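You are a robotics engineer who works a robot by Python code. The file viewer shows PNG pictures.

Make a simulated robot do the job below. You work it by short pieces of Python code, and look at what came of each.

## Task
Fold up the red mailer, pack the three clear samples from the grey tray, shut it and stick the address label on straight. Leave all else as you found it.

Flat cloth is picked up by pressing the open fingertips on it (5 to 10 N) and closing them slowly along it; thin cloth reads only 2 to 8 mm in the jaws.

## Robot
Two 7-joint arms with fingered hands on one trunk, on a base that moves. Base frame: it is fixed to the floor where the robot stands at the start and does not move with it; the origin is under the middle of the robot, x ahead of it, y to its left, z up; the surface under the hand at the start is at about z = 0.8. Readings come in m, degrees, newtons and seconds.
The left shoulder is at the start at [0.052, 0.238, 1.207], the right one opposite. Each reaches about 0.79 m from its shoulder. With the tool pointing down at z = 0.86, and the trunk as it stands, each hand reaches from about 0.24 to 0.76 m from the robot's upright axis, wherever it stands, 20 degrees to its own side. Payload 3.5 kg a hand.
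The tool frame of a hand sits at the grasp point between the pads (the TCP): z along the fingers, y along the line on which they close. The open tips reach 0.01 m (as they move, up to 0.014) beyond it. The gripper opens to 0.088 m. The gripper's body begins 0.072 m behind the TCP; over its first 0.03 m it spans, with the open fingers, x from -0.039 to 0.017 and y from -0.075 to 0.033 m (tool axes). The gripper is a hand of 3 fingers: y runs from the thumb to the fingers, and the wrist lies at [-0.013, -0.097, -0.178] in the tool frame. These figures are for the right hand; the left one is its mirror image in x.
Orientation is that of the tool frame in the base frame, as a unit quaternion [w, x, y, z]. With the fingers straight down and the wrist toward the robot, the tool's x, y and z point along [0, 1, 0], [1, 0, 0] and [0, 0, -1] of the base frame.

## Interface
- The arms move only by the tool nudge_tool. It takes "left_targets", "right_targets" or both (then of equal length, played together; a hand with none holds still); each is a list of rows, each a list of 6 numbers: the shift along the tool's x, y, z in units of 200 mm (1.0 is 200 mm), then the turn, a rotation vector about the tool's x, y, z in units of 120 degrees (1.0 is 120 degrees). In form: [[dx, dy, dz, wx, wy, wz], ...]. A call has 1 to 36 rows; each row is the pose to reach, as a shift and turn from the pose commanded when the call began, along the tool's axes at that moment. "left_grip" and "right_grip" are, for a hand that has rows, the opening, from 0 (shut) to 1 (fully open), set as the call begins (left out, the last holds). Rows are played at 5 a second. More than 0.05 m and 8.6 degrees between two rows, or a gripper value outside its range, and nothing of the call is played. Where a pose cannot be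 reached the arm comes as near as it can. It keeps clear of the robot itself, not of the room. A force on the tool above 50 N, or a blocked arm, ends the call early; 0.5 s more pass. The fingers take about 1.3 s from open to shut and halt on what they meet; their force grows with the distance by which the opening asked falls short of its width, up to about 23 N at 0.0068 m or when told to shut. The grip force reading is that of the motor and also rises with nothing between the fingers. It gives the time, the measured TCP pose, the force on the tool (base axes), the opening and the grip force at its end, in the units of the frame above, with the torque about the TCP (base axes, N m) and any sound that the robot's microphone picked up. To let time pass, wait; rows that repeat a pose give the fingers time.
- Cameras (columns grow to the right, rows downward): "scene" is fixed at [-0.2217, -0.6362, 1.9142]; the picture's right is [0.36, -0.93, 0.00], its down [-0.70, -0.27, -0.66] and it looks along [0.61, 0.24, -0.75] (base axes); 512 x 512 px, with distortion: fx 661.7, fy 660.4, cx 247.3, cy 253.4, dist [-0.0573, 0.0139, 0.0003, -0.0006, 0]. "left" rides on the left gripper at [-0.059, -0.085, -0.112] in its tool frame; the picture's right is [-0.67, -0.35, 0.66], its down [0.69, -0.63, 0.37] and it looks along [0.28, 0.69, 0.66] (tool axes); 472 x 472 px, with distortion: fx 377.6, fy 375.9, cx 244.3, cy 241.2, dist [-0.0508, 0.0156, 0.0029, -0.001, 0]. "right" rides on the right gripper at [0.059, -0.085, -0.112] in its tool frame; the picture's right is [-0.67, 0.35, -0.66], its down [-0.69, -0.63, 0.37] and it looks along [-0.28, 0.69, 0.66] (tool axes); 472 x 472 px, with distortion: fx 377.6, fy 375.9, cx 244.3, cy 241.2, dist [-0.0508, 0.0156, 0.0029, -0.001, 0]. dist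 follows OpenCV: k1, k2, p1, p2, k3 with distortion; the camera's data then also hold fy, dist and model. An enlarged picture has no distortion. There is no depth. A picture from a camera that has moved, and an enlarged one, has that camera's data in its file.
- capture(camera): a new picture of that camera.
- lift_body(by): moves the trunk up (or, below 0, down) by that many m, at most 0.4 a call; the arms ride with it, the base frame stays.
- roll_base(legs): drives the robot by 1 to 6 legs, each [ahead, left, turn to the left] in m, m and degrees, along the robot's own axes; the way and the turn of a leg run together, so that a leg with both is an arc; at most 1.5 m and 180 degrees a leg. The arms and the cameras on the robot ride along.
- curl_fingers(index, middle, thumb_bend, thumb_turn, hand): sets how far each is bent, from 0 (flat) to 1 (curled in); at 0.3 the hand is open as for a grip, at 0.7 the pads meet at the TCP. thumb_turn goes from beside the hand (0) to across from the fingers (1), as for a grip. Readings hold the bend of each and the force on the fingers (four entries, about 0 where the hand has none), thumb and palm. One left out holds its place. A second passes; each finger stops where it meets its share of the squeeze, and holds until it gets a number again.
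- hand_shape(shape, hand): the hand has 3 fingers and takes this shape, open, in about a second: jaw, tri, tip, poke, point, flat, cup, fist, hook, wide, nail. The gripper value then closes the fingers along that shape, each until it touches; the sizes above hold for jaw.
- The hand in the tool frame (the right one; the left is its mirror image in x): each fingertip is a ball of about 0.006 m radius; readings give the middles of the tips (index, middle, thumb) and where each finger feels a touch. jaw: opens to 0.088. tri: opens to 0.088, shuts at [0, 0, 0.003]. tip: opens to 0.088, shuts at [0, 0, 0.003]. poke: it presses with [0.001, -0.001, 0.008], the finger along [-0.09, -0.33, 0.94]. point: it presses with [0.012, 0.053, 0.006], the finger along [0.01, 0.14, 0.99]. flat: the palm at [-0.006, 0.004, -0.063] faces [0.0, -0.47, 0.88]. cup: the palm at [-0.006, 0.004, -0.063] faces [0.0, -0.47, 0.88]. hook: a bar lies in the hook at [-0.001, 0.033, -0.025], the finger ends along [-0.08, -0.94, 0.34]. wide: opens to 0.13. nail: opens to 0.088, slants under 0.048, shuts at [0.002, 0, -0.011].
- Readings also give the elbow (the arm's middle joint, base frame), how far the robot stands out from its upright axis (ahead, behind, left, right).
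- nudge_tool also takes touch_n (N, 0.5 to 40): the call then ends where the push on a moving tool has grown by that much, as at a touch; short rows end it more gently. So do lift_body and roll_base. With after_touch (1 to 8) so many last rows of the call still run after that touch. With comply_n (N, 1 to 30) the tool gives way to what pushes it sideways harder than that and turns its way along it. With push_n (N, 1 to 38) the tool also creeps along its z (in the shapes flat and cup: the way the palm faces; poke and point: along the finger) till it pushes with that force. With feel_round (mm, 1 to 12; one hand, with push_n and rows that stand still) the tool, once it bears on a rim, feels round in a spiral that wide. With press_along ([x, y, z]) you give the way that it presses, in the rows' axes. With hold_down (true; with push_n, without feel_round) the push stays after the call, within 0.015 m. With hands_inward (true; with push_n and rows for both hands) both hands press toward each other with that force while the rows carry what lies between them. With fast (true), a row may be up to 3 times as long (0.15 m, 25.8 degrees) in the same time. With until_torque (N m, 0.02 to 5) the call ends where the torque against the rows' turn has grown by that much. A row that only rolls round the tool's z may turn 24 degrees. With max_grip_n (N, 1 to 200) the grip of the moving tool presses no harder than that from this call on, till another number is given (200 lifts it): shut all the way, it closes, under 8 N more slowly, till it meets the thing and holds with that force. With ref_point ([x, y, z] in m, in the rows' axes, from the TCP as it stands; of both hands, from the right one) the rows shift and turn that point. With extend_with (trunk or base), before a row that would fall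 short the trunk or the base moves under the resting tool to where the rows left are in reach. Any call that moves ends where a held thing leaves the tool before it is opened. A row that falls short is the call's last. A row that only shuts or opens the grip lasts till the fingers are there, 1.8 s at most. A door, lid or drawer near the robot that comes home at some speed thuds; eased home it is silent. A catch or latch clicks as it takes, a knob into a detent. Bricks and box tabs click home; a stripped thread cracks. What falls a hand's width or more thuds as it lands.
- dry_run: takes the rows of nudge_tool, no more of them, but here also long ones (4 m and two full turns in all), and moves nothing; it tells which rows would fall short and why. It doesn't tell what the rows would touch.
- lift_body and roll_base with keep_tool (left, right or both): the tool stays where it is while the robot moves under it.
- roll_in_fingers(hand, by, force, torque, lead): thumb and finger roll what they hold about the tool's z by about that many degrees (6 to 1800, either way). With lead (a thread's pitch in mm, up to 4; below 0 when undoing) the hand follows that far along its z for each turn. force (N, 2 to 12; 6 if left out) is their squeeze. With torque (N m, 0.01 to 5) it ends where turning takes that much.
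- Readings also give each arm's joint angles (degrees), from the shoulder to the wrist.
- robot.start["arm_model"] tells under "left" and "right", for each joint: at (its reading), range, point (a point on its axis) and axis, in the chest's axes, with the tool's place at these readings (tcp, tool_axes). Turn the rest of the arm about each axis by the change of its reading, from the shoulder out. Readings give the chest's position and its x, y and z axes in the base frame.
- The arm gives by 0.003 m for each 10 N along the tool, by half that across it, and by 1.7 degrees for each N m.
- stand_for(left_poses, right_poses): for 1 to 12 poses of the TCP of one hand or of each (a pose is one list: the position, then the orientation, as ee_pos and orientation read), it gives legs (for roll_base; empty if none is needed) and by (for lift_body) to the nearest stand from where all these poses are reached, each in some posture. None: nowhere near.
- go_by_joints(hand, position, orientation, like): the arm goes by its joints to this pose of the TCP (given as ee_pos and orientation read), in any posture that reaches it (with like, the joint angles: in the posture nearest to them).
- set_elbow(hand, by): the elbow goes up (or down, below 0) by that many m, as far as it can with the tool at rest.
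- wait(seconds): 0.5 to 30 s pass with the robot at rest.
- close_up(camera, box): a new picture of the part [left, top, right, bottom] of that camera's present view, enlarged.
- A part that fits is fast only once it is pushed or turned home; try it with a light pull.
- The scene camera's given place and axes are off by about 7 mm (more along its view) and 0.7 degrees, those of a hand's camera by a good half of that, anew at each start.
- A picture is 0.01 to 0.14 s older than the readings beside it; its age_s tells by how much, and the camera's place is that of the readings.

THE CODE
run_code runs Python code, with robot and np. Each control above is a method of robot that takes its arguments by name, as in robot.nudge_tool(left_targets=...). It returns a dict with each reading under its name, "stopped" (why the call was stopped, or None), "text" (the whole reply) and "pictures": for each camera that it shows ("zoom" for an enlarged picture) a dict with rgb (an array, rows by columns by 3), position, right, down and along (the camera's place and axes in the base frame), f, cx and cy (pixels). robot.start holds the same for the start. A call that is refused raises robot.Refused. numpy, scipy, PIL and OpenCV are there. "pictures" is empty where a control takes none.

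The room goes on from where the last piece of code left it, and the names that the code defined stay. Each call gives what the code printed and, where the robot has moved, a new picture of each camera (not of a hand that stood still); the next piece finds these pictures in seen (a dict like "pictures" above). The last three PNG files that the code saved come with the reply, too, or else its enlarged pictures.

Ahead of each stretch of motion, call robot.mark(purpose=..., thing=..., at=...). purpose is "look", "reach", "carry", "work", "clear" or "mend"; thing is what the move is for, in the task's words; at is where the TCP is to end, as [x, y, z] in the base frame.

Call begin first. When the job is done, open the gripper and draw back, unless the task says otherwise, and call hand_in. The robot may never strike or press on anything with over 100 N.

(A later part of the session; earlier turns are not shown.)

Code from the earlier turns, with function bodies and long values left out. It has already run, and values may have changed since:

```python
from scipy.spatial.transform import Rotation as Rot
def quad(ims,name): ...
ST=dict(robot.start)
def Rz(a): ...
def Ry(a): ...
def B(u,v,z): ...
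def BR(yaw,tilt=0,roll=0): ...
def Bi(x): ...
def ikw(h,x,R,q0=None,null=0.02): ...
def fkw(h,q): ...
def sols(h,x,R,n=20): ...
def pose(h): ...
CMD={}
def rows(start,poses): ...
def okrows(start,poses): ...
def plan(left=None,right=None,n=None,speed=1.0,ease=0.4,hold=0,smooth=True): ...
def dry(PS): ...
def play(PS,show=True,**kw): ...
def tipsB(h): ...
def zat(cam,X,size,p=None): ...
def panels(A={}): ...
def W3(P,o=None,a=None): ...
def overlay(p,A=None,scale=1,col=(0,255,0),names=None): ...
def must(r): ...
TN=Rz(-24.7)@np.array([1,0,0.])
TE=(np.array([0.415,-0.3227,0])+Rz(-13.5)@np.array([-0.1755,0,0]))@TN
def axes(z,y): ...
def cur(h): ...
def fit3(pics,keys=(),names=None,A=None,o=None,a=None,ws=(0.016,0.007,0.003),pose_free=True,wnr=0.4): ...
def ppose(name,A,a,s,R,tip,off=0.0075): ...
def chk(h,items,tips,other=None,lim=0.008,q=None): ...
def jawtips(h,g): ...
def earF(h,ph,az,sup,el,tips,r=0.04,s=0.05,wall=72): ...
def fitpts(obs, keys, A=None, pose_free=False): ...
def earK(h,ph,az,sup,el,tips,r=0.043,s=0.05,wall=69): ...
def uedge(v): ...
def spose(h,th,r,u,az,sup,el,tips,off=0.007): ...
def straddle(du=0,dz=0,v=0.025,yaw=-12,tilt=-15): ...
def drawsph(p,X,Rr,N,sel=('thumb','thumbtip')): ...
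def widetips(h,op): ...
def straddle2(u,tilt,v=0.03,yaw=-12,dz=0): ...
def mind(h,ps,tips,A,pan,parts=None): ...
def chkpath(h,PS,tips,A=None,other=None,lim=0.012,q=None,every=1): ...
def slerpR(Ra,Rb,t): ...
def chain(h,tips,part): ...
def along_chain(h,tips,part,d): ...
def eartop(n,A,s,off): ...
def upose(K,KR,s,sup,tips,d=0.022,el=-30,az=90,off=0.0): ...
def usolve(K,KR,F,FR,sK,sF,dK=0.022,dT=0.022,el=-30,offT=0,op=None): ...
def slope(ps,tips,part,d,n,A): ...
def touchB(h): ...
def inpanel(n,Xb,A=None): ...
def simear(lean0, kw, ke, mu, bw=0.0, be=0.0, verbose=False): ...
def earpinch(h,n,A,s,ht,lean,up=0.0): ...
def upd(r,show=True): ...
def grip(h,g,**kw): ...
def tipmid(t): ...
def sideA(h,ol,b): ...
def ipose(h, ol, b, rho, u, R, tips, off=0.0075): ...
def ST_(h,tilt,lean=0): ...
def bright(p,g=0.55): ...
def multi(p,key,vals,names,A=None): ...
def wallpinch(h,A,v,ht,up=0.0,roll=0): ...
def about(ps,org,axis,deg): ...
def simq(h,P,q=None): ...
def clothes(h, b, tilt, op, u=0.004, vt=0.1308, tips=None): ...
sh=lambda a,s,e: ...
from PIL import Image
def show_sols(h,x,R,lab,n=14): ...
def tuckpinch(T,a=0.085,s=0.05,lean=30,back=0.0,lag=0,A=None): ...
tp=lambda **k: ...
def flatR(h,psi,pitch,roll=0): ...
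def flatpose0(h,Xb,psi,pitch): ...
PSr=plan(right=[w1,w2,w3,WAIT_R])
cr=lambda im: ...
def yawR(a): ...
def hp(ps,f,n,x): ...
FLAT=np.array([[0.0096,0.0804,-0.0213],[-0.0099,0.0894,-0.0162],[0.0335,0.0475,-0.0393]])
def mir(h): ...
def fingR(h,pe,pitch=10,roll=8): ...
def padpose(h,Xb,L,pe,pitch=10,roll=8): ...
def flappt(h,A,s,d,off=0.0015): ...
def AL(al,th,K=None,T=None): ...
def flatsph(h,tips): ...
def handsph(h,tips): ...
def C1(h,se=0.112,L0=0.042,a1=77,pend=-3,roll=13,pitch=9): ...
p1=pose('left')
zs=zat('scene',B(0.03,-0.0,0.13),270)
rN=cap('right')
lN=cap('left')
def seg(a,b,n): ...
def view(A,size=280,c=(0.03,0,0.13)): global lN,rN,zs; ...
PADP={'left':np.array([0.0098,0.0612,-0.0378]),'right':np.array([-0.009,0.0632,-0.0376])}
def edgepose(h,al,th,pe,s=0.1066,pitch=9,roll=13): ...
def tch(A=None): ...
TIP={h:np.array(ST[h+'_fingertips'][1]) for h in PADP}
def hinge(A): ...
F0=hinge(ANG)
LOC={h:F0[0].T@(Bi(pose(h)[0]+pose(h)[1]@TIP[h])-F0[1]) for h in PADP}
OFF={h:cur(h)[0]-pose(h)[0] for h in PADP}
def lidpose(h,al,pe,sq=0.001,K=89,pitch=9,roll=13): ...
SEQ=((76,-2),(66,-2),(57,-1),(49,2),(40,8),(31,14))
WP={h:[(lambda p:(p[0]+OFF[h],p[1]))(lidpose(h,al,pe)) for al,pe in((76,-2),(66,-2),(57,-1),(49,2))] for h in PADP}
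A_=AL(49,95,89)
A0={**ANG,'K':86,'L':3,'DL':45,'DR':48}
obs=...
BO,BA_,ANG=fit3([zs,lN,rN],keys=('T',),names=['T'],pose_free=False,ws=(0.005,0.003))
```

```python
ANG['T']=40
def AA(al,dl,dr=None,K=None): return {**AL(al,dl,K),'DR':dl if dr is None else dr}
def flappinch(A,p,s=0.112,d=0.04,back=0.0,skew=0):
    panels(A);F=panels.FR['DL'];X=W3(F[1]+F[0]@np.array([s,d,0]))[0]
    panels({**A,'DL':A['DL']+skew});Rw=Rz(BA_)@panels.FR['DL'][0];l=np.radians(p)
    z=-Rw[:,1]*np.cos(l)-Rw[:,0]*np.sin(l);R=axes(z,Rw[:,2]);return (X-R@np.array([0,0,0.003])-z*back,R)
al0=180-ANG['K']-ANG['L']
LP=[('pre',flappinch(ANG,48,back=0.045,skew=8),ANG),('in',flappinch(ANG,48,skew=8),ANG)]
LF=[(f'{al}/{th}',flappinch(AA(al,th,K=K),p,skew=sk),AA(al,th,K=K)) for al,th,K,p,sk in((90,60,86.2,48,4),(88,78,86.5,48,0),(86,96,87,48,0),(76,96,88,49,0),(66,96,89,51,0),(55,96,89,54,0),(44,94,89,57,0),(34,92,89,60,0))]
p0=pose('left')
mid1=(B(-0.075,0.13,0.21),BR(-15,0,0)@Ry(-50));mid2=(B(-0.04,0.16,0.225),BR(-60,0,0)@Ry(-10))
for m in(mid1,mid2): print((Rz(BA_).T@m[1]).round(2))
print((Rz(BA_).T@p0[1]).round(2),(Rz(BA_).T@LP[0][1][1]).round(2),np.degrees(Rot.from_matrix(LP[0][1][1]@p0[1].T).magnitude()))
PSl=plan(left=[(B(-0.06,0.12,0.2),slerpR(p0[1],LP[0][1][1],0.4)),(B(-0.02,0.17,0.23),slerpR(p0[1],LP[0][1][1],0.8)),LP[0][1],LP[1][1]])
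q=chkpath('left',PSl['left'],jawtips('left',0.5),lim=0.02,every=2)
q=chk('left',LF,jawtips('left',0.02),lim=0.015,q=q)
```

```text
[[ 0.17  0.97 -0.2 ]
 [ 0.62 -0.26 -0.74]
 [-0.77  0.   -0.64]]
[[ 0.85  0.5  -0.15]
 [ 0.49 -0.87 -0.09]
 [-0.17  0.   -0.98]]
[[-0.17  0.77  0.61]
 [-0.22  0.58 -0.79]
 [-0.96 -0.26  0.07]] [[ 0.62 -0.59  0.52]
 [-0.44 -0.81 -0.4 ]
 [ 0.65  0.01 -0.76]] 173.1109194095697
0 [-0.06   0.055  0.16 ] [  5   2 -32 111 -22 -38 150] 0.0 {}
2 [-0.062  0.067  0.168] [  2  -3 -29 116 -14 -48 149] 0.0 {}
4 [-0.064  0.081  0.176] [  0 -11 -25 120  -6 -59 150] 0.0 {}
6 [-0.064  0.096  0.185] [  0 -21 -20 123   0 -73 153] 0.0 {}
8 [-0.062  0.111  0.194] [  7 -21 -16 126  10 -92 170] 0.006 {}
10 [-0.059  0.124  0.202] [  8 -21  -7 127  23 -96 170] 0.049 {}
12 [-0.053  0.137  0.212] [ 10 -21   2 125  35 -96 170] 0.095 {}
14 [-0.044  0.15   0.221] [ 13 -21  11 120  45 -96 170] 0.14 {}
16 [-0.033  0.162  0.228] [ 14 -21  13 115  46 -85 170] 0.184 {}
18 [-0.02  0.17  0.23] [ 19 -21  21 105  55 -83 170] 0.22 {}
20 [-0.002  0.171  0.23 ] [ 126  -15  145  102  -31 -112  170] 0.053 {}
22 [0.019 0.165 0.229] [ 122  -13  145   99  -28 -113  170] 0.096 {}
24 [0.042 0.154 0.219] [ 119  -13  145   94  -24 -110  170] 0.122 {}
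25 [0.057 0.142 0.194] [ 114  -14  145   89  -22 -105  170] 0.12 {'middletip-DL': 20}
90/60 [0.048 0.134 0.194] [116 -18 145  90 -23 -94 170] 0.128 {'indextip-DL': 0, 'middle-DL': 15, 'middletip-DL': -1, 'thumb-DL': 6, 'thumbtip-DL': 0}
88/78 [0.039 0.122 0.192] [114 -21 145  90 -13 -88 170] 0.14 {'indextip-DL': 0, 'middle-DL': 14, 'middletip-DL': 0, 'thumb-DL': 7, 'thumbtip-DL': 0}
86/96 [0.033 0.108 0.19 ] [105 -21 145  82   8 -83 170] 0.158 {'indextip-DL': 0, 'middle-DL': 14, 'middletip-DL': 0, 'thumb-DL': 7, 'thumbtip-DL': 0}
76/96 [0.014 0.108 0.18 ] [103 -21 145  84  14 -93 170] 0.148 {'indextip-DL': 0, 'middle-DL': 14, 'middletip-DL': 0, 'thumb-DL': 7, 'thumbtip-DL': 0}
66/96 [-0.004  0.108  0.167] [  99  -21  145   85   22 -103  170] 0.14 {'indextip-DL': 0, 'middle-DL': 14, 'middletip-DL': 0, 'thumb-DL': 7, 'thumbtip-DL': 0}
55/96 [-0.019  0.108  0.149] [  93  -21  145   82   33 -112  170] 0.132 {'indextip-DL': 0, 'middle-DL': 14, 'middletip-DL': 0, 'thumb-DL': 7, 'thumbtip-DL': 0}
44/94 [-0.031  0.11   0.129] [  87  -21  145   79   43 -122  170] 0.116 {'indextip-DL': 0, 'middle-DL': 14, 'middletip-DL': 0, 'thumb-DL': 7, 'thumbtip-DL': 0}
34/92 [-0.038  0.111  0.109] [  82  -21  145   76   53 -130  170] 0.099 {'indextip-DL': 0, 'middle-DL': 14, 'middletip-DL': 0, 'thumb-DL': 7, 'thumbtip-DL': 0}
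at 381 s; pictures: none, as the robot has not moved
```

```python
ax=p0[1].T@Rot.from_matrix(LP[0][1][1]@p0[1].T).as_rotvec();th=np.linalg.norm(ax);ax/=th;print(ax)
Rt=lambda t:p0[1]@Rot.from_rotvec(-ax*(2*np.pi-th)*t).as_matrix()
W=[(B(-0.07,0.09,0.175),Rt(0.25)),(B(-0.06,0.135,0.2),Rt(0.5)),(B(-0.025,0.17,0.225),Rt(0.78)),LP[0][1],LP[1][1]]
PSl=plan(left=W,speed=1.1)
q=chkpath('left',PSl['left'],jawtips('left',0.5),lim=0.02,every=2,other=('right',pose('right'),None))
q=chk('left',LF,jawtips('left',0.02),lim=0.005,q=q)
rr=robot.dry_run(left_targets=rows(p0,PSl['left']+[i[1] for i in LF]));print(rr['text'])
```

```text
[-0.42402034 -0.18279506 -0.88701337]
0 [-0.06   0.053  0.158] [  6   6 -32 109 -28 -31 148] 0.0 {}
2 [-0.063  0.062  0.162] [  7  11 -32 109 -31 -23 144] 0.0 {}
4 [-0.067  0.073  0.167] [  8  16 -31 109 -35 -13 139] 0.0 {}
6 [-0.069  0.085  0.173] [ 10  22 -29 108 -41  -2 133] 0.0 {}
8 [-0.07   0.099  0.18 ] [ 12  27 -27 106 -46  11 125] 0.0 {}
10 [-0.068  0.116  0.189] [ 16  32 -25 103 -50  23 116] 0.0 {}
12 [-0.062  0.132  0.198] [ 21  37 -24 100 -54  35 106] 0.0 {}
14 [-0.054  0.144  0.207] [ 28  41 -24  96 -58  46  96] 0.0 {}
16 [-0.044  0.156  0.216] [ 35  45 -27  93 -62  56  86] 0.0 {}
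18 [-0.032  0.166  0.223] [ 42  49 -30  89 -67  64  76] 0.0 {}
20 [-0.017  0.172  0.226] [ 49  50 -34  86 -72  70  66] 0.0 {}
22 [0.    0.171 0.227] [ 56  50 -39  83 -78  74  58] 0.0 {}
24 [0.02  0.165 0.228] [ 62  49 -44  79 -83  76  51] 0.0 {}
26 [0.042 0.154 0.219] [ 66  46 -47  73 -86  77  45] 0.0 {}
27 [0.057 0.142 0.194] [ 67  41 -49  67 -87  76  41] 0.0 {'middletip-DL': 20}
90/60 [0.048 0.134 0.194] [ 63  44 -48  80 -93  62  63] 0.0 {'indextip-DL': 0, 'middletip-DL': -1, 'thumbtip-DL': 0}
88/78 [0.039 0.122 0.192] [  61   47  -52   93 -112   49   97] 0.0 {'indextip-DL': 0, 'middletip-DL': 0, 'thumbtip-DL': 0}
86/96 [0.033 0.108 0.19 ] [  59   43  -53  102 -151   54  137] 0.0 {'indextip-DL': 0, 'middletip-DL': 0, 'thumbtip-DL': 0}
76/96 [0.014 0.108 0.18 ] [  47   40  -45  109 -162   53  131] 0.007 {'indextip-DL': 0, 'middletip-DL': 0, 'thumbtip-DL': 0}
66/96 [-0.004  0.108  0.167] [  28   30  -31  111 -162   48  109] 0.024 {'indextip-DL': 0, 'middletip-DL': 0, 'thumbtip-DL': 0}
55/96 [-0.019  0.108  0.149] [  10    0  -14  112 -162   49   66] 0.012 {'indextip-DL': 0, 'middletip-DL': 0, 'thumbtip-DL': 0}
44/94 [-0.031  0.11   0.129] [   6    2  -17  110 -155   37   59] 0.0 {'indextip-DL': 0, 'middletip-DL': 0, 'thumbtip-DL': 0}
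34/92 [-0.038  0.111  0.109] [   5    9  -22  106 -139   21   52] 0.0 {'indextip-DL': 0, 'middletip-DL': 0, 'thumbtip-DL': 0}
left hand would fall short: row 32, 33, 34, 35, 36 (row 32: joint 5 at its end (1 is at the shoulder); short by 0.004 m and 2.0 degrees; another posture of the arm reaches the last pose; with extend_with the robot looks for a place from which the rows are in reach)
left fingertips at the last pose, as now bent (base frame): [[0.354, -0.221, 0.904], [0.356, -0.23, 0.923], [0.348, -0.182, 0.881]]
at 381 s; pictures: scene
```

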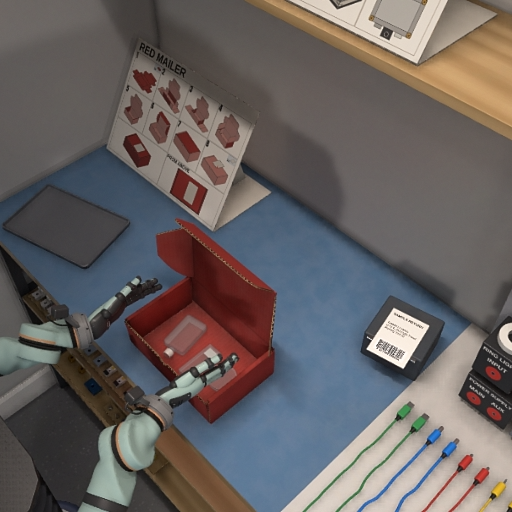

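```python
for s_ in sols('left',*LP[1][1],n=25): print(s_)
q,e=ikw('left',*LP[1][1],np.array([55,35,-30,68,130,-70,-40.]));print(q.round(),e)
qq=chk('left',LF,jawtips('left',0.02),lim=0.0,q=q)
```

```text
(65, [81, 48, -78, 67, -54, 62, 35], [-0.22, 0.42, 0.39])
(65, [74, 46, -66, 67, -68, 67, 39], [-0.22, 0.42, 0.36])
(65, [73, 45, -63, 67, -71, 68, 39], [-0.22, 0.42, 0.36])
(49, [90, 48, -98, 67, -32, 56, 25], [-0.21, 0.41, 0.43])
(48, [57, 25, -15, 66, 116, -102, -82], [-0.24, 0.36, 0.26])
(45, [56, 22, -10, 66, 113, -107, -81], [-0.24, 0.35, 0.25])
(43, [59, 30, -25, 66, 121, -94, -86], [-0.23, 0.38, 0.27])
(41, [56, 18, -3, 66, 109, -113, -79], [-0.24, 0.33, 0.24])
(36, [62, 36, -36, 66, 128, -85, -90], [-0.23, 0.4, 0.3])
(35, [56, 12, 6, 66, 105, -121, -76], [-0.24, 0.31, 0.24])
(23, [56, 19, -6, 66, -141, 110, 29], [-0.24, 0.34, 0.25])
(23, [56, 19, -6, 66, -141, 110, 29], [-0.24, 0.34, 0.25])
(17, [106, 42, -130, 67, 7, 57, 2], [-0.2, 0.36, 0.48])
(16, [63, -6, 39, 66, 88, -148, -73], [-0.24, 0.22, 0.25])
(15, [63, -6, 39, 66, 149, 147, -12], [-0.24, 0.22, 0.25])
(13, [65, -8, 44, 67, 86, -151, -73], [-0.24, 0.21, 0.26])
(6, [90, -17, 96, 67, 93, 149, -45], [-0.22, 0.15, 0.34])
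(6, [90, -17, 96, 67, 93, 149, -45], [-0.22, 0.15, 0.34])
(6, [88, -17, 92, 67, 95, 151, -45], [-0.22, 0.15, 0.34])
[ 60.  32. -28.  66. 123. -91. -87.] 4.5148933002749694e-05
90/60 [0.048 0.134 0.194] [ 54  34 -29  80 110 -79 -76] 0.0 {'indextip-DL': 0, 'middletip-DL': -1}
88/78 [0.039 0.122 0.192] [ 51  36 -33  93  89 -67 -57] 0.0 {'indextip-DL': 0, 'middletip-DL': 0}
86/96 [0.033 0.108 0.19 ] [ 48  32 -35 102  60 -67 -26] 0.0 {'indextip-DL': 0, 'middletip-DL': 0}
76/96 [0.014 0.108 0.18 ] [ 40  32 -36 109  45 -61 -27] 0.0 {'indextip-DL': 0, 'middletip-DL': 0}
66/96 [-0.004  0.108  0.167] [ 32  30 -36 113  31 -53 -31] 0.0 {'indextip-DL': 0, 'middletip-DL': 0}
55/96 [-0.019  0.108  0.149] [ 25  28 -37 114  16 -41 -35] 0.0 {'indextip-DL': 0, 'middletip-DL': 0}
44/94 [-0.031  0.11   0.129] [ 18  27 -38 111   3 -27 -40] 0.0 {'indextip-DL': 0, 'middletip-DL': 0}
34/92 [-0.038  0.111  0.109] [ 14  25 -37 106  -9 -13 -46] 0.0 {'indextip-DL': 0, 'middletip-DL': 0}
at 381 s; pictures: none, as the robot has not moved
```

```python
qa=np.array(ST['left_joint angles']);qb,e=ikw('left',*LP[0][1],np.array([60,32,-28,66,123,-91,-87.]));print(qb.round())
Rm=[fkw('left',qa+(qb-qa)*t)[1] for t in(0.25,0.5,0.75)]
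for t in(0.25,0.5,0.75): print(Bi(fkw('left',qa+(qb-qa)*t)[0]).round(3),(Rz(BA_).T@fkw('left',qa+(qb-qa)*t)[1]).round(2).T.tolist())
W=[(B(-0.06,0.09,0.175),Rm[0]),(B(-0.045,0.13,0.2),Rm[1]),(B(-0.015,0.16,0.222),Rm[2]),LP[0][1],LP[1][1]]
PSl=plan(left=W,speed=1.12);print(len(PSl['left']))
q=chkpath('left',PSl['left'],jawtips('left',0.5),lim=0.02,every=2,other=('right',pose('right'),None))
rr=robot.dry_run(left_targets=rows(p0,PSl['left']+[i[1] for i in LF][::1]));print(rr['text'])
# right hand
def redge(A,pe,out=0.0,s=0.109):
    R=fingR('right',pe,9,13);X=flappt('right',A,s,0.068,0.0015)+[0,-out,0];return (B(*X)-R@np.array([-0.009,0.0615,-0.0375]),R)
RP=redge(ANG,11,0.006);p1=pose('right')
WR=[(p1[0]+Rz(BA_)@np.array([-0.003,-0.04,0.018]),slerpR(p1[1],RP[1],0.5)),(RP[0]+Rz(BA_)@np.array([-0.035,-0.012,-0.003]),RP[1]),RP]
PSr=plan(right=WR);chkpath('right',PSr['right'],FLAT,lim=0.02)
```

```text
[ 58.  38. -27.  76. 126. -93. -80.]
[-0.029  0.054  0.078] [[-0.11, 0.61, -0.79], [0.94, 0.32, 0.12], [0.33, -0.72, -0.61]]
[-0.015  0.095  0.053] [[0.44, 0.86, -0.25], [0.9, -0.4, 0.19], [0.06, -0.3, -0.95]]
[0.007 0.141 0.104] [[0.95, 0.27, 0.17], [0.25, -0.96, 0.11], [0.2, -0.06, -0.98]]
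32
0 [-0.059  0.053  0.158] [  8   7 -33 111 -21 -38 147] 0.0 {}
2 [-0.06   0.061  0.161] [ 12  14 -35 115 -10 -45 139] 0.0 {}
4 [-0.061  0.071  0.166] [ 17  22 -36 119   2 -54 132] 0.0 {}
6 [-0.061  0.081  0.171] [ 23  29 -38 122  15 -62 125] 0.0 {}
8 [-0.06   0.092  0.176] [ 30  36 -39 123  27 -69 117] 0.0 {}
10 [-0.057  0.105  0.183] [ 39  44 -42 122  40 -66 104] 0.0 {}
12 [-0.052  0.118  0.192] [ 48  52 -47 120  53 -62  89] 0.0 {}
14 [-0.045  0.129  0.2  ] [ 58  56 -53 116  66 -61  71] 0.0 {}
16 [-0.038  0.14   0.207] [ 62  59 -55 112  78 -54  45] 0.0 {}
18 [-0.028  0.15   0.215] [ 66  59 -57 107  92 -53  17] 0.0 {}
20 [-0.018  0.158  0.221] [ 68  58 -56 101 106 -58  -6] 0.0 {}
22 [-0.008  0.163  0.224] [ 66  56 -52  97 113 -61 -28] 0.0 {}
24 [0.001 0.164 0.226] [ 63  54 -48  93 120 -65 -48] 0.0 {}
26 [0.012 0.163 0.227] [ 62  51 -44  88 125 -71 -65] 0.0 {}
28 [0.024 0.161 0.228] [ 62  47 -41  81 130 -78 -78] 0.0 {}
30 [0.042 0.154 0.219] [ 63  42 -39  73 132 -83 -88] 0.0 {}
31 [0.057 0.142 0.194] [ 63  38 -40  66 130 -83 -92] 0.0 {'middletip-DL': 20}
Traceback (most recent call last):
  File "code200", line 7, in <module>
    rr=robot.dry_run(left_targets=rows(p0,PSl['left']+[i[1] for i in LF][::1]));print(rr['text'])
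Refused: the rows must be a list of 1 to 36 entries
at 381 s; pictures: none, as the robot has not moved
```

```python
ang=lambda a,b:np.degrees(Rot.from_matrix(a@b.T).magnitude())
best=[]
for yw in(-20,-35,-50):
    for tl in(0,10,20,30):
        Rmid=BR(yw,tl)
        W=[(B(-0.06,0.09,0.175),slerpR(p0[1],Rmid,0.5)),(B(-0.045,0.13,0.2),Rmid),(B(-0.015,0.16,0.222),slerpR(Rmid,LP[0][1][1],0.5)),LP[0][1],LP[1][1]]
        P=plan(left=W,speed=1.12)['left'];Q,em,mg,tot=simq('left',P);print(yw,tl,len(P),round(ang(p0[1],Rmid)+ang(Rmid,LP[0][1][1])),Q[-1].round(),round(em,3),round(mg),round(tot),'max q6',Q[:,5].max().round())
def redge(A,pe,out=0.0,s=0.109):
    R=fingR('right',pe,9,13);X=flappt('right',A,s,0.068,0.0015)+[0,-out,0];return (B(*X)-R@np.array([-0.009,0.0615,-0.0375]),R)
RP=redge(ANG,11,0.006);p1=pose('right')
WR=[(p1[0]+Rz(BA_)@np.array([-0.003,-0.04,0.018]),slerpR(p1[1],RP[1],0.5)),(RP[0]+Rz(BA_)@np.array([-0.035,-0.012,-0.003]),RP[1]),RP]
PSr=plan(right=WR);chkpath('right',PSr['right'],FLAT,lim=0.02)
```

```text
-20 0 34 225 [ 64.  39. -42.  66. 132. -81. -93.] 0.0 22 794 max q6 -35.0
-20 10 33 219 [ 67.  41. -49.  67. 137. -76. -96.] 0.0 21 826 max q6 -34.0
-20 20 32 214 [  70.   44.  -56.   67.  142.  -72. -100.] 0.0 19 961 max q6 -9.0
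-20 30 32 210 [ 101.   45. -119.   67.   -6.   55.   10.] 0.0 17 779 max q6 55.0
-35 0 33 219 [ 67.  42. -50.  67. 137. -75. -97.] 0.0 22 803 max q6 -35.0
-35 10 32 213 [  70.   44.  -56.   67.  142.  -72. -100.] 0.0 21 855 max q6 -22.0
-35 20 31 207 [ 105.   42. -127.   67.    4.   57.    4.] 0.0 15 782 max q6 57.0
-35 30 31 203 [  96.   47. -109.   67.  -18.   55.   18.] 0.0 20 677 max q6 55.0
-50 0 32 215 [  72.   45.  -60.   67.  145.  -70. -102.] 0.0 18 949 max q6 -19.0
-50 10 31 207 [ 102.   44. -122.   67.   -3.   56.    9.] 0.0 15 747 max q6 56.0
-50 20 30 201 [  96.   47. -108.   67.  -19.   55.   19.] 0.0 22 661 max q6 55.0
-50 30 30 197 [ 88.  48. -93.  67. -37.  57.  28.] 0.0 22 589 max q6 57.0
0 [-0.067 -0.074  0.168] [  0  23 -21 120  -2 -28 140] 0.0 {}
1 [-0.051 -0.104  0.194] [  5  34 -19 121   9 -27 142] 0.0 {'middletip-DR': 14}
2 [-0.027 -0.117  0.215] [ 11  41 -19 118  17 -25 142] 0.0 {'index-DR': 20, 'indextip-DR': 9, 'middle-DR': 14, 'middletip-DR': 6}
3 [ 0.003 -0.106  0.217] [ 17  39 -21 112  18 -26 141] 0.0 {'index-DR': 2, 'indextip-DR': 10, 'middle-DR': 0, 'middletip-DR': 11}
at 381 s; pictures: none, as the robot has not moved
```

```python
W=[(B(-0.06,0.09,0.175),Rm[0]),(B(-0.045,0.13,0.2),Rm[1]),(B(-0.015,0.16,0.222),Rm[2]),LP[0][1],LP[1][1]]
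RP=redge(ANG,11,0.009)
WR=[(p1[0]+Rz(BA_)@np.array([-0.003,-0.045,0.018]),slerpR(p1[1],RP[1],0.5)),(RP[0]+Rz(BA_)@np.array([-0.035,-0.016,-0.003]),RP[1]),RP]
CMD.clear()
PL=plan(left=W,speed=1.12)['left'];PR=plan(right=WR,n=12,ease=0.8)['right'];PR=[p1]*(len(PL)-len(PR))+PR
PS={'left':PL,'right':PR};rr=dry(PS)
rr2=robot.dry_run(left_targets=rows(p0,PL[2::3]+[PL[-1]]+[i[1] for i in LF]));print(rr2['text'])
if 'short' not in rr['text']+rr2['text']:
    robot.mark(purpose='mend',thing='dust flaps of the red mailer, which slipped from the fingertips',at=LP[1][1][0].tolist())
    upd(robot.hand_shape(shape='jaw',hand='left'),False)
    r=play(PS,left_grip=0.42)
    view(ANG,260,(0.03,0,0.14));print([inpanel('DL',t) for t in tipsB('left')])
```

```text
dry: every row is in reach
left fingertips at the last pose, as now bent (base frame): [[0.424, -0.188, 1.005], [0.425, -0.207, 1.015], [0.439, -0.145, 1.004]]
right fingertips at the last pose, as now bent (base frame): [[0.381, -0.454, 1.006], [0.388, -0.452, 0.986], [0.349, -0.444, 1.037]]
every row is in reach
left fingertips at the last pose, as now bent (base frame): [[0.354, -0.221, 0.904], [0.356, -0.23, 0.923], [0.348, -0.182, 0.881]]
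t 389.5 stopped: None
  left box [0.0559 0.1398 0.1932] F [ 0.4 -0.1 -0.5] op 0.0369 ff [0.0, 0.0, 0.0, 0.0, 0.0, 0.0] q [65, 41, -45, 69, 134, -78, -94]
  right box [ 0.0051 -0.1121  0.2161] F [-0.5 -0.3  0.1] op 0.0805 ff [0.0, 0.0, 0.1, 0.0, 0.0, 0.0] q [17, 42, -22, 113, 16, -26, 145]
  | left joints allow a turn about the tool's z of: [360.0, -60.0]
  | right joints allow a turn about the tool's z of: [120.0, -360.0]
  err left 0.0025 0.3 rows 32
  err right 0.0037 0.4 rows 32
[array([0.1075, 0.0391, 0.0254]), array([0.117 , 0.0296, 0.0249]), array([ 0.1118,  0.0434, -0.023 ])]
at 390 s; pictures: scene, right, left, o1.png, o2.png
```

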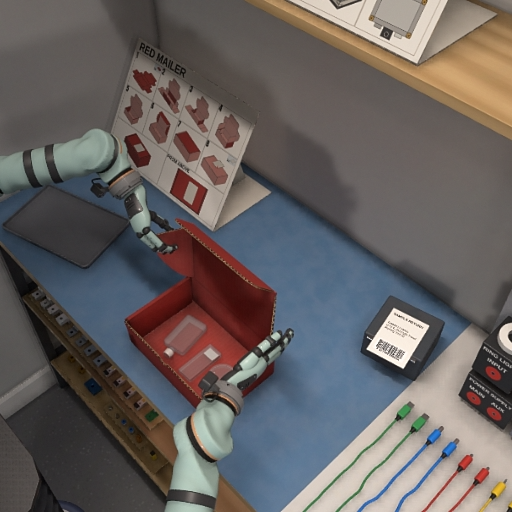

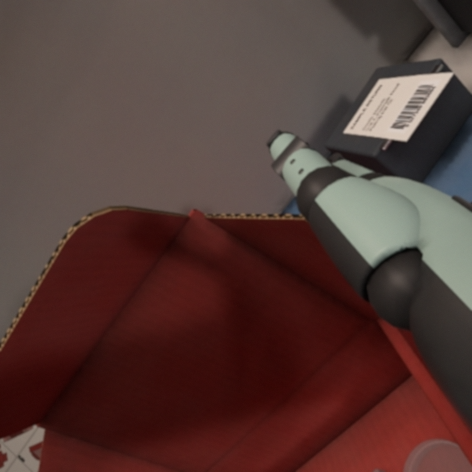

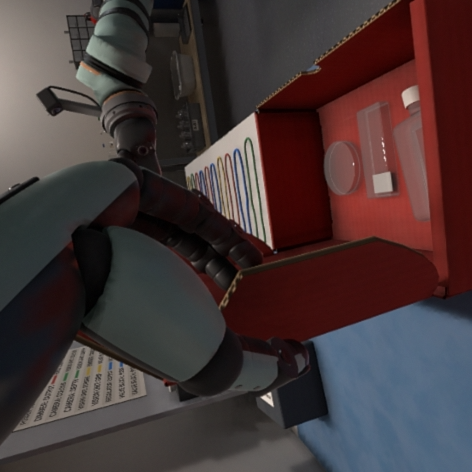

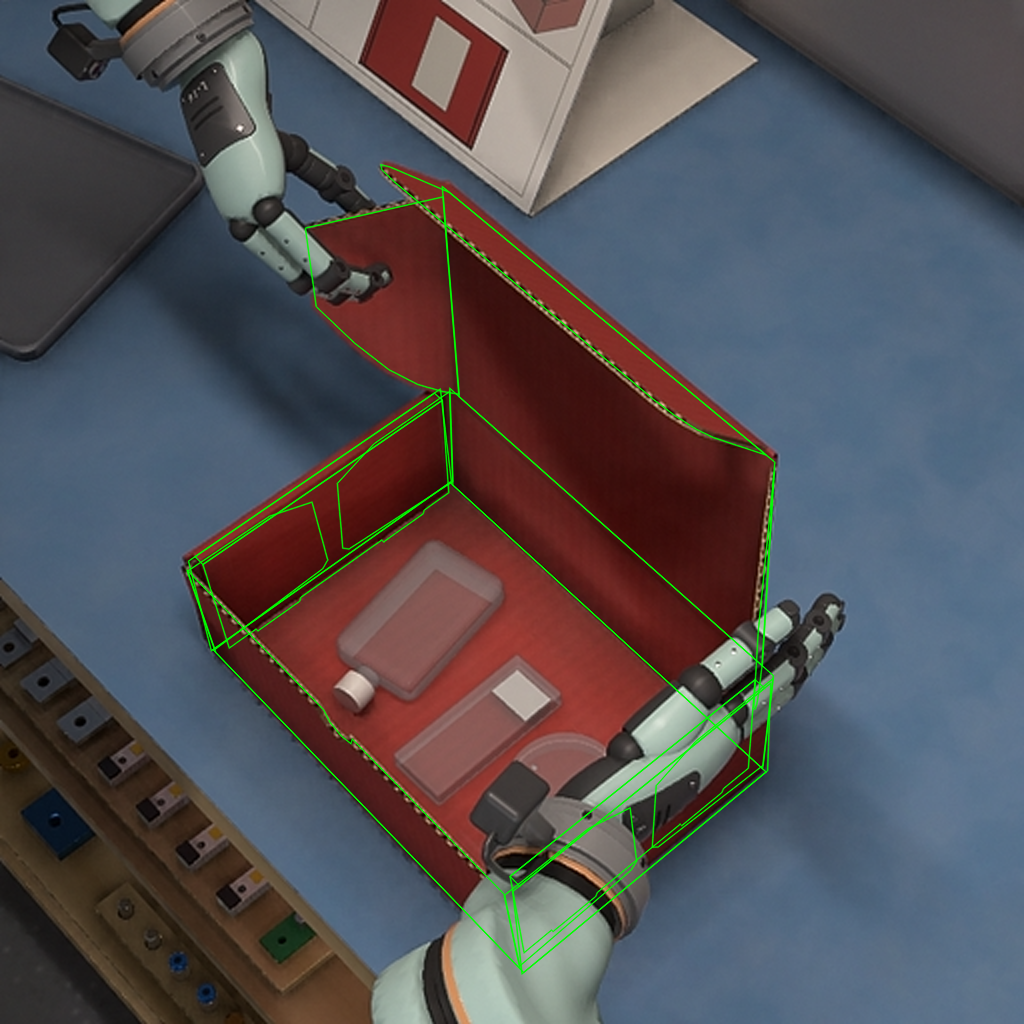

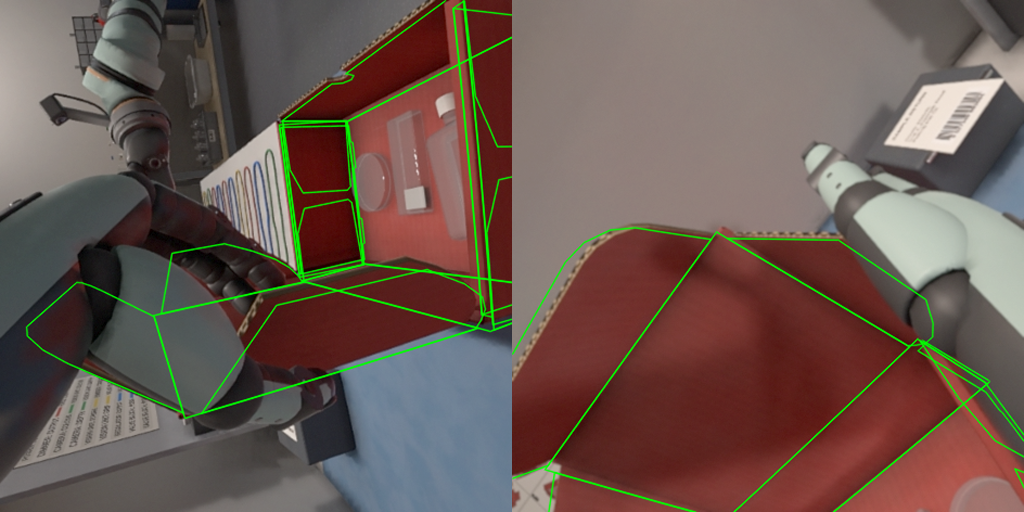

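```python
def rtip(A,pe,loc=(0.1112,0.096,0.036)):
    F=hinge(A);R=fingR('right',pe,9,13);return (B(*(F[1]+F[0]@np.array(loc)))-R@np.array([-0.0091,0.0902,-0.0178]),R)
Ae=AA(86,96,97,87)
print(Bi(redge(Ae,-2)[0]).round(4),Bi(rtip(Ae,-2)[0]).round(4))
WL=[LF[0][1],LF[1][1],LF[2][1]]
WR=[redge(AA(90,60,61,86.2),8,0.001),redge(AA(88,78,79,86.5),2,0.0),rtip(Ae,-2)]
robot.mark(purpose='work',thing='dust flaps of the red mailer',at=WL[-1][0].tolist())
must(grip('left',0,max_grip_n=200));print([inpanel('DL',t) for t in tipsB('left')])
CMD.clear()
PS={'left':seg(pose('left'),WL[0],3)+seg(WL[0],WL[1],3)+seg(WL[1],WL[2],3),'right':seg(pose('right'),WR[0],3)+seg(WR[0],WR[1],3)+seg(WR[1],WR[2],3)}
print([okrows(pose(h),PS[h]) for h in PS])
r=play(PS)
view(Ae,260,(0.03,0,0.14));tch(Ae);print(r['left_ft_torque'])
```

```text
[-0.011  -0.0416  0.211 ] [-0.0126 -0.0435  0.2063]
t 391.9 stopped: None
  left box [0.0558 0.1398 0.1932] F [-0.2 -0.3  0.7] op 0.0002 ff [14.5, 6.4, 0.0, 0.0, 21.4, 0.0] q [65, 41, -45, 69, 134, -78, -94]
  right box [ 0.0048 -0.1124  0.2166] F [ 0.6  0.4 -0.4] op 0.0805 ff [0.0, 0.0, 0.0, 0.0, 0.1, 0.0] q [17, 42, -22, 113, 16, -26, 145]
  | left_mean force: [0.2, -0.02, 0.15]
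  | left_touch: [[-0.0037, 0.0001, 0.0049], [0.0088, 0.0011, 0.0028], [-0.0001, -0.0017, 0.0016]]
  | right_mean force: [0.03, 0.01, -0.1]
  | left joints allow a turn about the tool's z of: [360.0, -60.0]
[array([0.108 , 0.0423, 0.0054]), array([0.1178, 0.0325, 0.0063]), array([ 0.1112,  0.0409, -0.0034])]
[True, True]
t 394.1 stopped: None
  left box [0.0336 0.1125 0.192 ] F [-0.   2.9 -0.4] op 0.0002 ff [13.8, 6.1, 0.1, 0.1, 22.1, 0.0] q [59, 44, -53, 104, 58, -54, -14]
  right box [-0.0124 -0.043   0.208 ] F [-0.1 -1.2  0.5] op 0.0805 ff [0.3, 1.7, 0.0, 0.0, 0.0, 0.0] q [11, 14, -22, 117, -7, -43, 146]
  | left_touch: [[-0.004, 0.0001, 0.0025], [0.0081, 0.0011, 0.002], [0.0, -0.0032, 0.0021]]
  | right_touch: [-, [-0.0111, 0.0744, -0.0231], -]
  | left joints allow a turn about the tool's z of: [280.0, -90.0]
  | right joints allow a turn about the tool's z of: [70.0, -40.0]
  err left 0.0043 0.5 rows 9
  err right 0.0018 0.3 rows 9
left [0.0326 0.1122 0.1874] s 0.1113 angle 90.8 r 0.0429
left [0.0407 0.1122 0.1965] s 0.1198 angle 91.0 r 0.0341
left [0.0347 0.1158 0.1905] s 0.1142 angle 85.8 r 0.0406
right [ 0.0256 -0.1042  0.1764] s 0.1008 angle 99.6 r 0.0513
[0.02, -0.03, -0.01]
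at 394 s; pictures: scene, right, left, o1.png, o2.png
```

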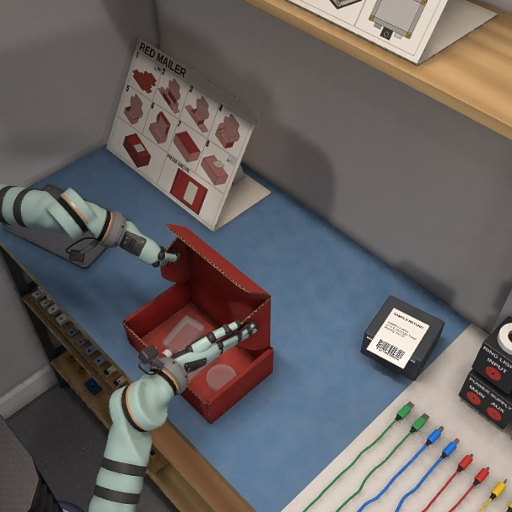

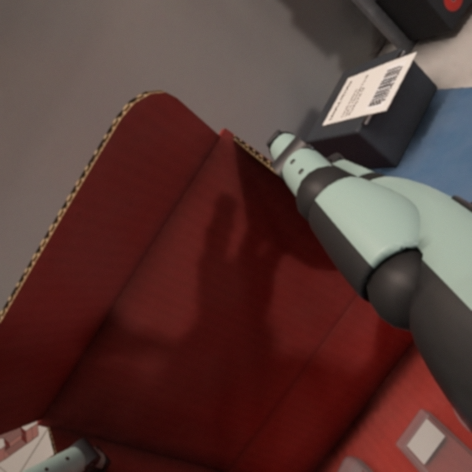

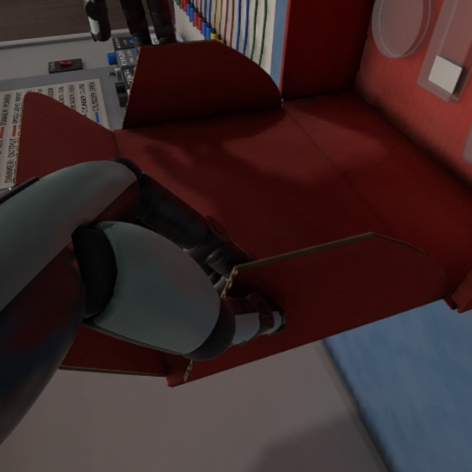

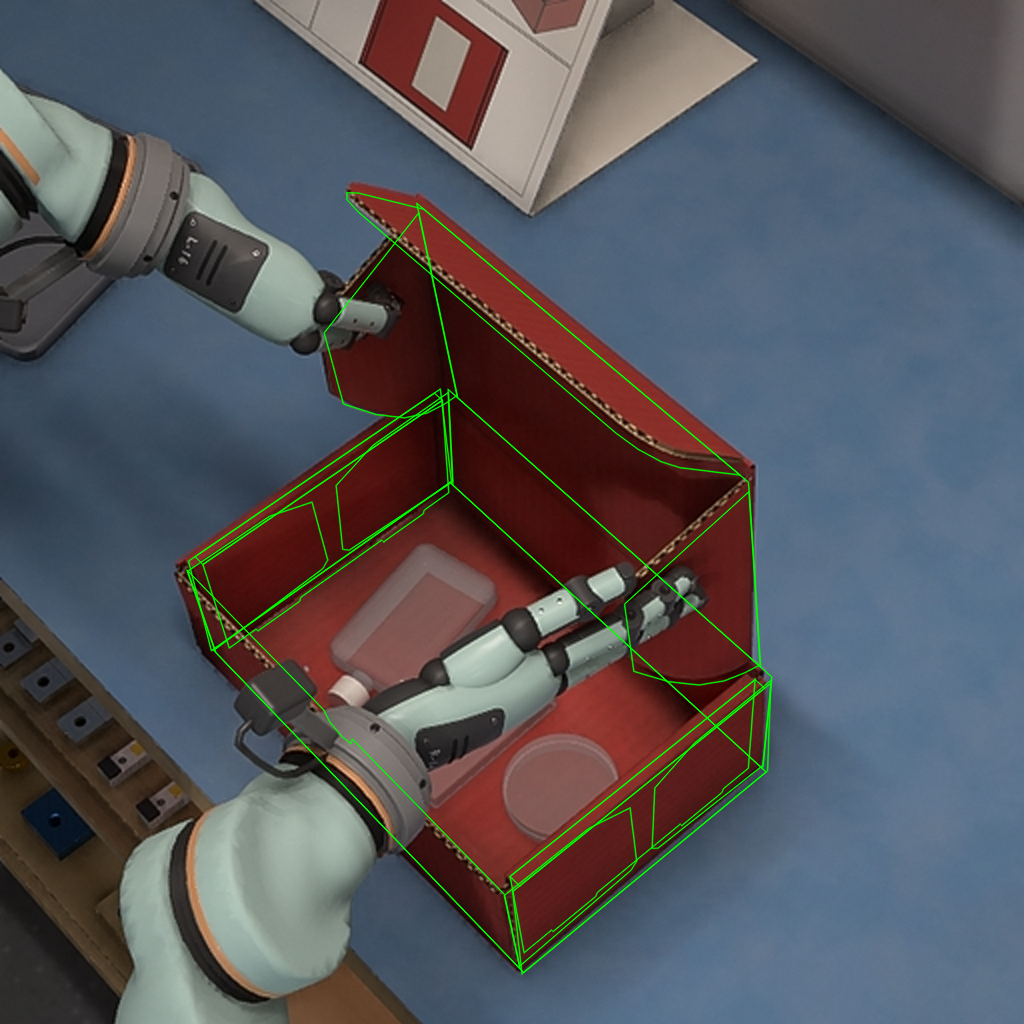

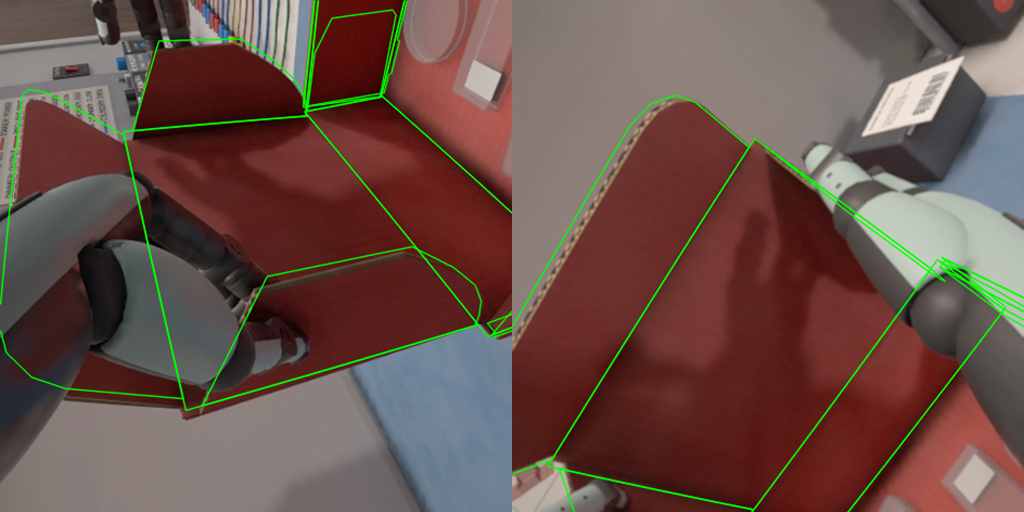

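```python
z1=zat('scene',B(0.04,0.11,0.15),100);z2=zat('scene',B(0.04,-0.11,0.15),100)
obs=[(zs,'DL',(0.067,0.068),(329/2,391/2)),(zs,'L',(-0.1128,0.1545),(418/2,199/2)),(zs,'L',(0.1128,0.1545),(753/2,469/2)),
 (zs,'OR',(0.08,0),(521/2,966/2)),(zs,'OR',(0.08,0.079),(508/2,880/2)),(zs,'OL',(-0.08,0.079),(180/2,568/2)),(zs,'OR',(-0.08,0),(763/2,768/2)),(zs,'OR',(-0.08,0.079),(767/2,675/2)),
 (lN,'DL',(0.1235,0.068),(235,267)),(lN,'DL',(0.067,0.068),(373,234)),(lN,'L',(-0.1128,0.1545),(171,384)),(lN,'DR',(-0.1235,0.068),(139,49)),(lN,'DR',(-0.067,0.068),(217,40)),(lN,'L',(0.1128,0),(282,102)),(lN,'L',(0.1128,0.1545),(120,131)),
 (rN,'L',(0.1128,0.1545),(226,131))]
BO,BA_,ANG=fitpts(obs,('K','L','DL','DR'),Ae,pose_free=True)
print('alpha',180-ANG['K']-ANG['L']);tch()
quad([overlay(bright(z1,0.7)),overlay(bright(z2,0.7)),overlay(bright(lN,0.6)),bright(zat('left',B(0.078,0.113,0.085),110),0.5)],'o2.png')
```

```text
{'K': 91.7, 'L': -2.5, 'DL': 93.5, 'DR': 101.3} res mm [-0.   1.5  0.1 -2.1  0.7 -0.3  0.2  2.5  1.9  4.   1.2 -2.7  0.4 -1.3
 -0.1  1.4 -0.4  1.1  1.3 -0.9  0.6  1.4  0.8 -0.1  0.4 -0.3  3.3 -0.1
 -4.7 -0.9 -5.2 -0.4] [-0.001   0.0016  0.    ] -24.66
alpha 90.76798973124814
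left [0.0351 0.1101 0.1874] s 0.1074 angle 93.6 r 0.043
left [0.0432 0.11   0.1965] s 0.1166 angle 94.6 r 0.0351
left [0.0373 0.1136 0.1905] s 0.1105 angle 88.9 r 0.0408
right [ 0.0252 -0.1062  0.1764] s 0.0962 angle 97.1 r 0.0531
at 394 s; pictures: o2.png
```

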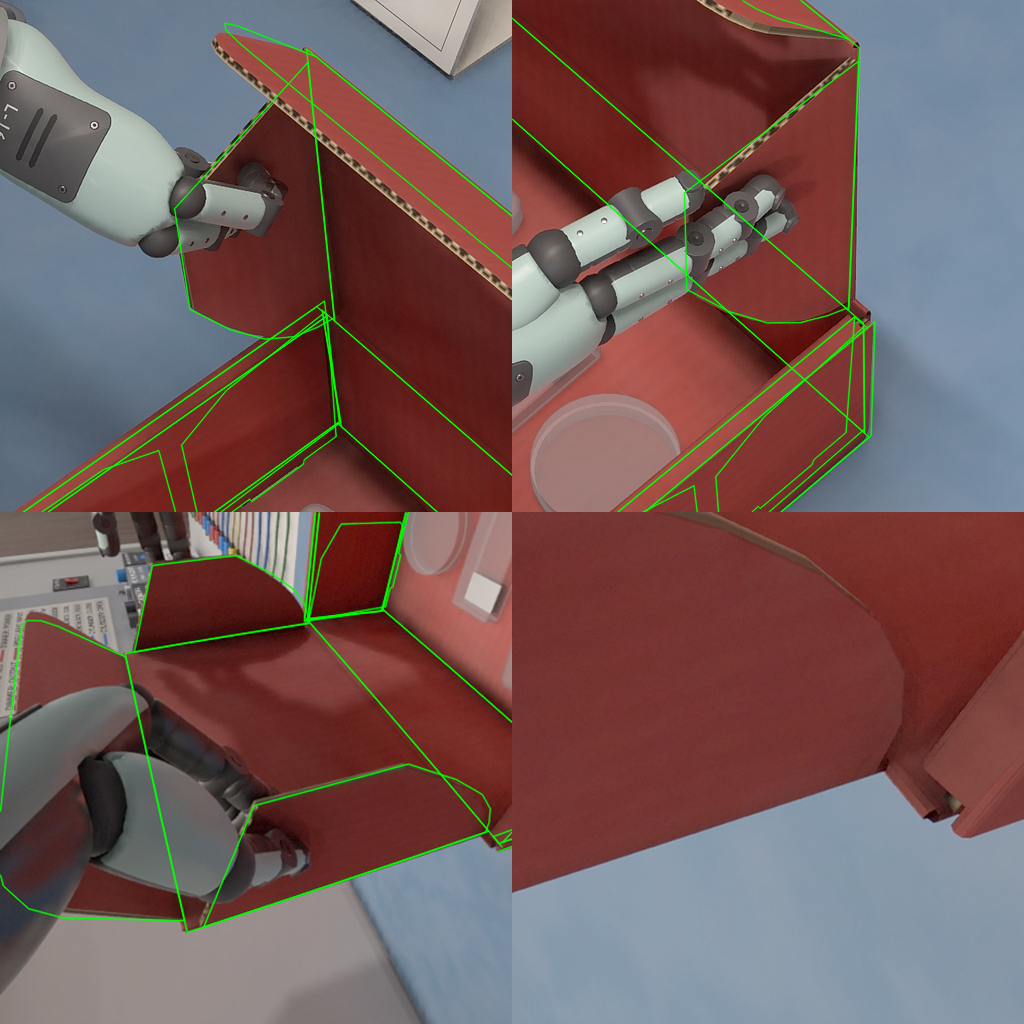

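```python
al0=89.5;ANG.update(K=90,L=0.5);F0=hinge(ANG)
pl=pose('left');pr=pose('right');TIPR=np.array(ST['right_fingertips'][1])
offL=cur('left')[0]-pl[0];print('offL',offL)
LOCR=F0[0].T@(Bi(pr[0]+pr[1]@TIPR)-F0[1]);print(LOCR,F0[0].T@(Bi(pl[0])-F0[1]))
Hh=B(*F0[1]);VAX=Rz(BA_)@np.array([0,1.,0])
def lpose(al):
    da=al0-al;X=about(pl,Hh,-VAX,da)[0];R=about(pl,Hh,-VAX,da*0.68)[1]
    return (X+offL-VAX*0.0012*min(1,da/10)-[0,0,0.001*min(1,da/10)],R)
def rpose(al,pe):
    F=hinge(AL(al,95,90));R=fingR('right',pe,9,13);return (B(*(F[1]+F[0]@LOCR))-R@TIPR-[0,0,0.001],R)
SEQ=((80,-2),(70,-2),(60,-2),(51,0),(43,4),(35,10))
chk('left',[(al,lpose(al),AA(al,94,99,90)) for al,pe in SEQ],np.array(ST['left_fingertips']),lim=0.014)
chk('right',[(al,rpose(al,pe),AA(al,94,99,90)) for al,pe in SEQ],np.array(ST['right_fingertips']),lim=0.012)
PS=plan(left=[lpose(a) for a,p_ in SEQ],right=[rpose(a,p_) for a,p_ in SEQ],n=14,ease=0.2);rr=dry(PS)
```

```text
offL [-0.0018354  -0.00360268 -0.00157064]
[0.1135764  0.09579346 0.03743064] [-0.11033249  0.11287005  0.0419129 ]
80 [0.018 0.105 0.181] [ 53  42 -52 108  43 -53 -10] 0.0 {'indextip-DL': 1, 'middletip-DL': 1, 'thumb-DL': 1, 'thumbtip-DL': -6}
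70 [0.001 0.105 0.169] [ 45  41 -51 113  29 -51  -9] 0.0 {'indextip-DL': 1, 'middletip-DL': 1, 'thumb-DL': 1, 'thumbtip-DL': -6}
60 [-0.014  0.105  0.154] [ 38  39 -50 114  14 -47 -10] 0.0 {'indextip-DL': 1, 'middletip-DL': 1, 'thumb-DL': 1, 'thumbtip-DL': -6}
51 [-0.025  0.105  0.138] [ 31  36 -49 114   0 -41 -11] 0.0 {'indextip-DL': 1, 'middletip-DL': 1, 'thumb-DL': 1, 'thumbtip-DL': -6}
43 [-0.032  0.105  0.123] [ 25  33 -48 111 -15 -34 -11] 0.0 {'indextip-DL': 1, 'middletip-DL': 1, 'thumb-DL': 1, 'thumbtip-DL': -6}
35 [-0.038  0.105  0.107] [ 18  28 -44 107 -31 -24 -11] 0.0 {'indextip-DL': 1, 'middletip-DL': 1, 'thumb-DL': 1, 'thumbtip-DL': -6}
80 [-0.028 -0.045  0.2  ] [  8  14 -22 118  -7 -41 145] 0.0 {'index-DR': 1, 'indextip-DR': 0, 'middle-DR': -2, 'middletip-DR': -3}
70 [-0.042 -0.045  0.189] [  5  13 -22 119  -9 -38 144] 0.0 {'index-DR': 0, 'indextip-DR': -1, 'middle-DR': -2, 'middletip-DR': -3}
60 [-0.055 -0.045  0.176] [  1  12 -22 119 -12 -35 143] 0.0 {'index-DR': 0, 'indextip-DR': -1, 'middle-DR': -2, 'middletip-DR': -3}
51 [-0.066 -0.047  0.163] [ -1  14 -23 119 -12 -31 142] 0.0 {'index-DR': 0, 'indextip-DR': -2, 'middle-DR': -2, 'middletip-DR': -3}
43 [-0.077 -0.051  0.15 ] [ -2  19 -23 118  -9 -25 141] 0.0 {'index-DR': 1, 'indextip-DR': -1, 'middle-DR': -1, 'middletip-DR': -3, 'thumb-T': 11}
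35 [-0.087 -0.058  0.136] [ -1  26 -25 117  -5 -18 140] 0.0 {'index-DR': 2, 'indextip-DR': -1, 'middle-DR': 1, 'middletip-DR': -3, 'thumb-DR': 10, 'thumb-T': 7}
dry: every row is in reach
left fingertips at the last pose, as now bent (base frame): [[0.405, -0.162, 0.906], [0.405, -0.162, 0.918], [0.408, -0.153, 0.909]]
right fingertips at the last pose, as now bent (base frame): [[0.32, -0.364, 0.924], [0.327, -0.364, 0.903], [0.288, -0.355, 0.954]]
at 394 s; pictures: scene
```

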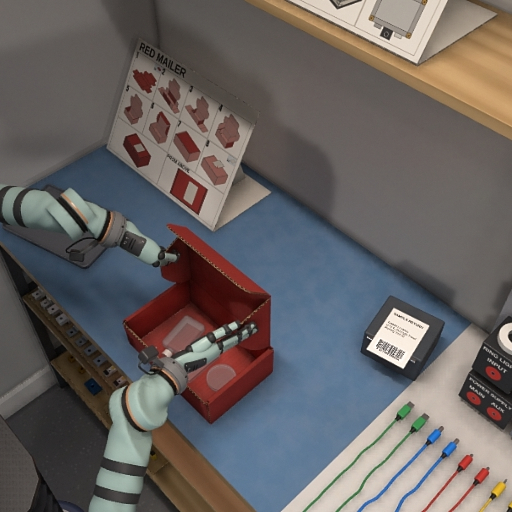

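```python
def lpose(al):
    da=al0-al;X=about(pl,Hh,-VAX,da)[0];R=about(pl,Hh,-VAX,da*0.68)[1]
    return (X+offL+VAX*0.0005-[0,0,0.0005],R)
PS=plan(left=[lpose(a) for a,p_ in SEQ],right=[rpose(a,p_) for a,p_ in SEQ],n=14,ease=0.2)
robot.mark(purpose='work',thing='lid of the red mailer, flaps held in',at=lpose(35)[0].tolist())
r=play(PS,touch_n=12)
A_=AA(35,94,96,90);view(A_,240,(-0.01,0,0.1));tch(A_);print(r['left_ft_torque'])
```

```text
t 399.7 stopped: None
  left box [-0.0384  0.1082  0.1125] F [-2.   1.9  4. ] op 0.0002 ff [13.7, 7.0, 0.0, 0.0, 22.5, 0.1] q [17, 28, -42, 109, -29, -22, -15]
  right box [-0.0881 -0.0594  0.1342] F [-0.6 -1.1 -2. ] op 0.0805 ff [0.0, 1.7, 0.1, 0.0, 0.0, 0.0] q [-1, 27, -26, 117, -9, -20, 146]
  | left_touch: [[-0.0039, 0.0001, 0.0029], [0.01, 0.001, 0.0017], [-0.0002, -0.0026, 0.0009]]
  | right_touch: [-, [-0.0091, 0.0867, -0.0126], -]
  | left joints allow a turn about the tool's z of: [220.0, -40.0]
  | right joints allow a turn about the tool's z of: [140.0, -360.0]
  err left 0.0049 0.5 rows 14
  err right 0.0027 0.4 rows 14
left [-0.036   0.108   0.1083] s 0.1107 angle 96.5 r 0.0427
left [-0.0356  0.1081  0.1223] s 0.1184 angle 98.7 r 0.0311
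left [-0.0377  0.1109  0.112 ] s 0.1142 angle 92.7 r 0.0403
right [-0.0229 -0.1087  0.1014] s 0.096 angle 95.8 r 0.0407
[0.01, -0.08, -0.02]
at 400 s; pictures: scene, right, left, o1.png, o2.png
```

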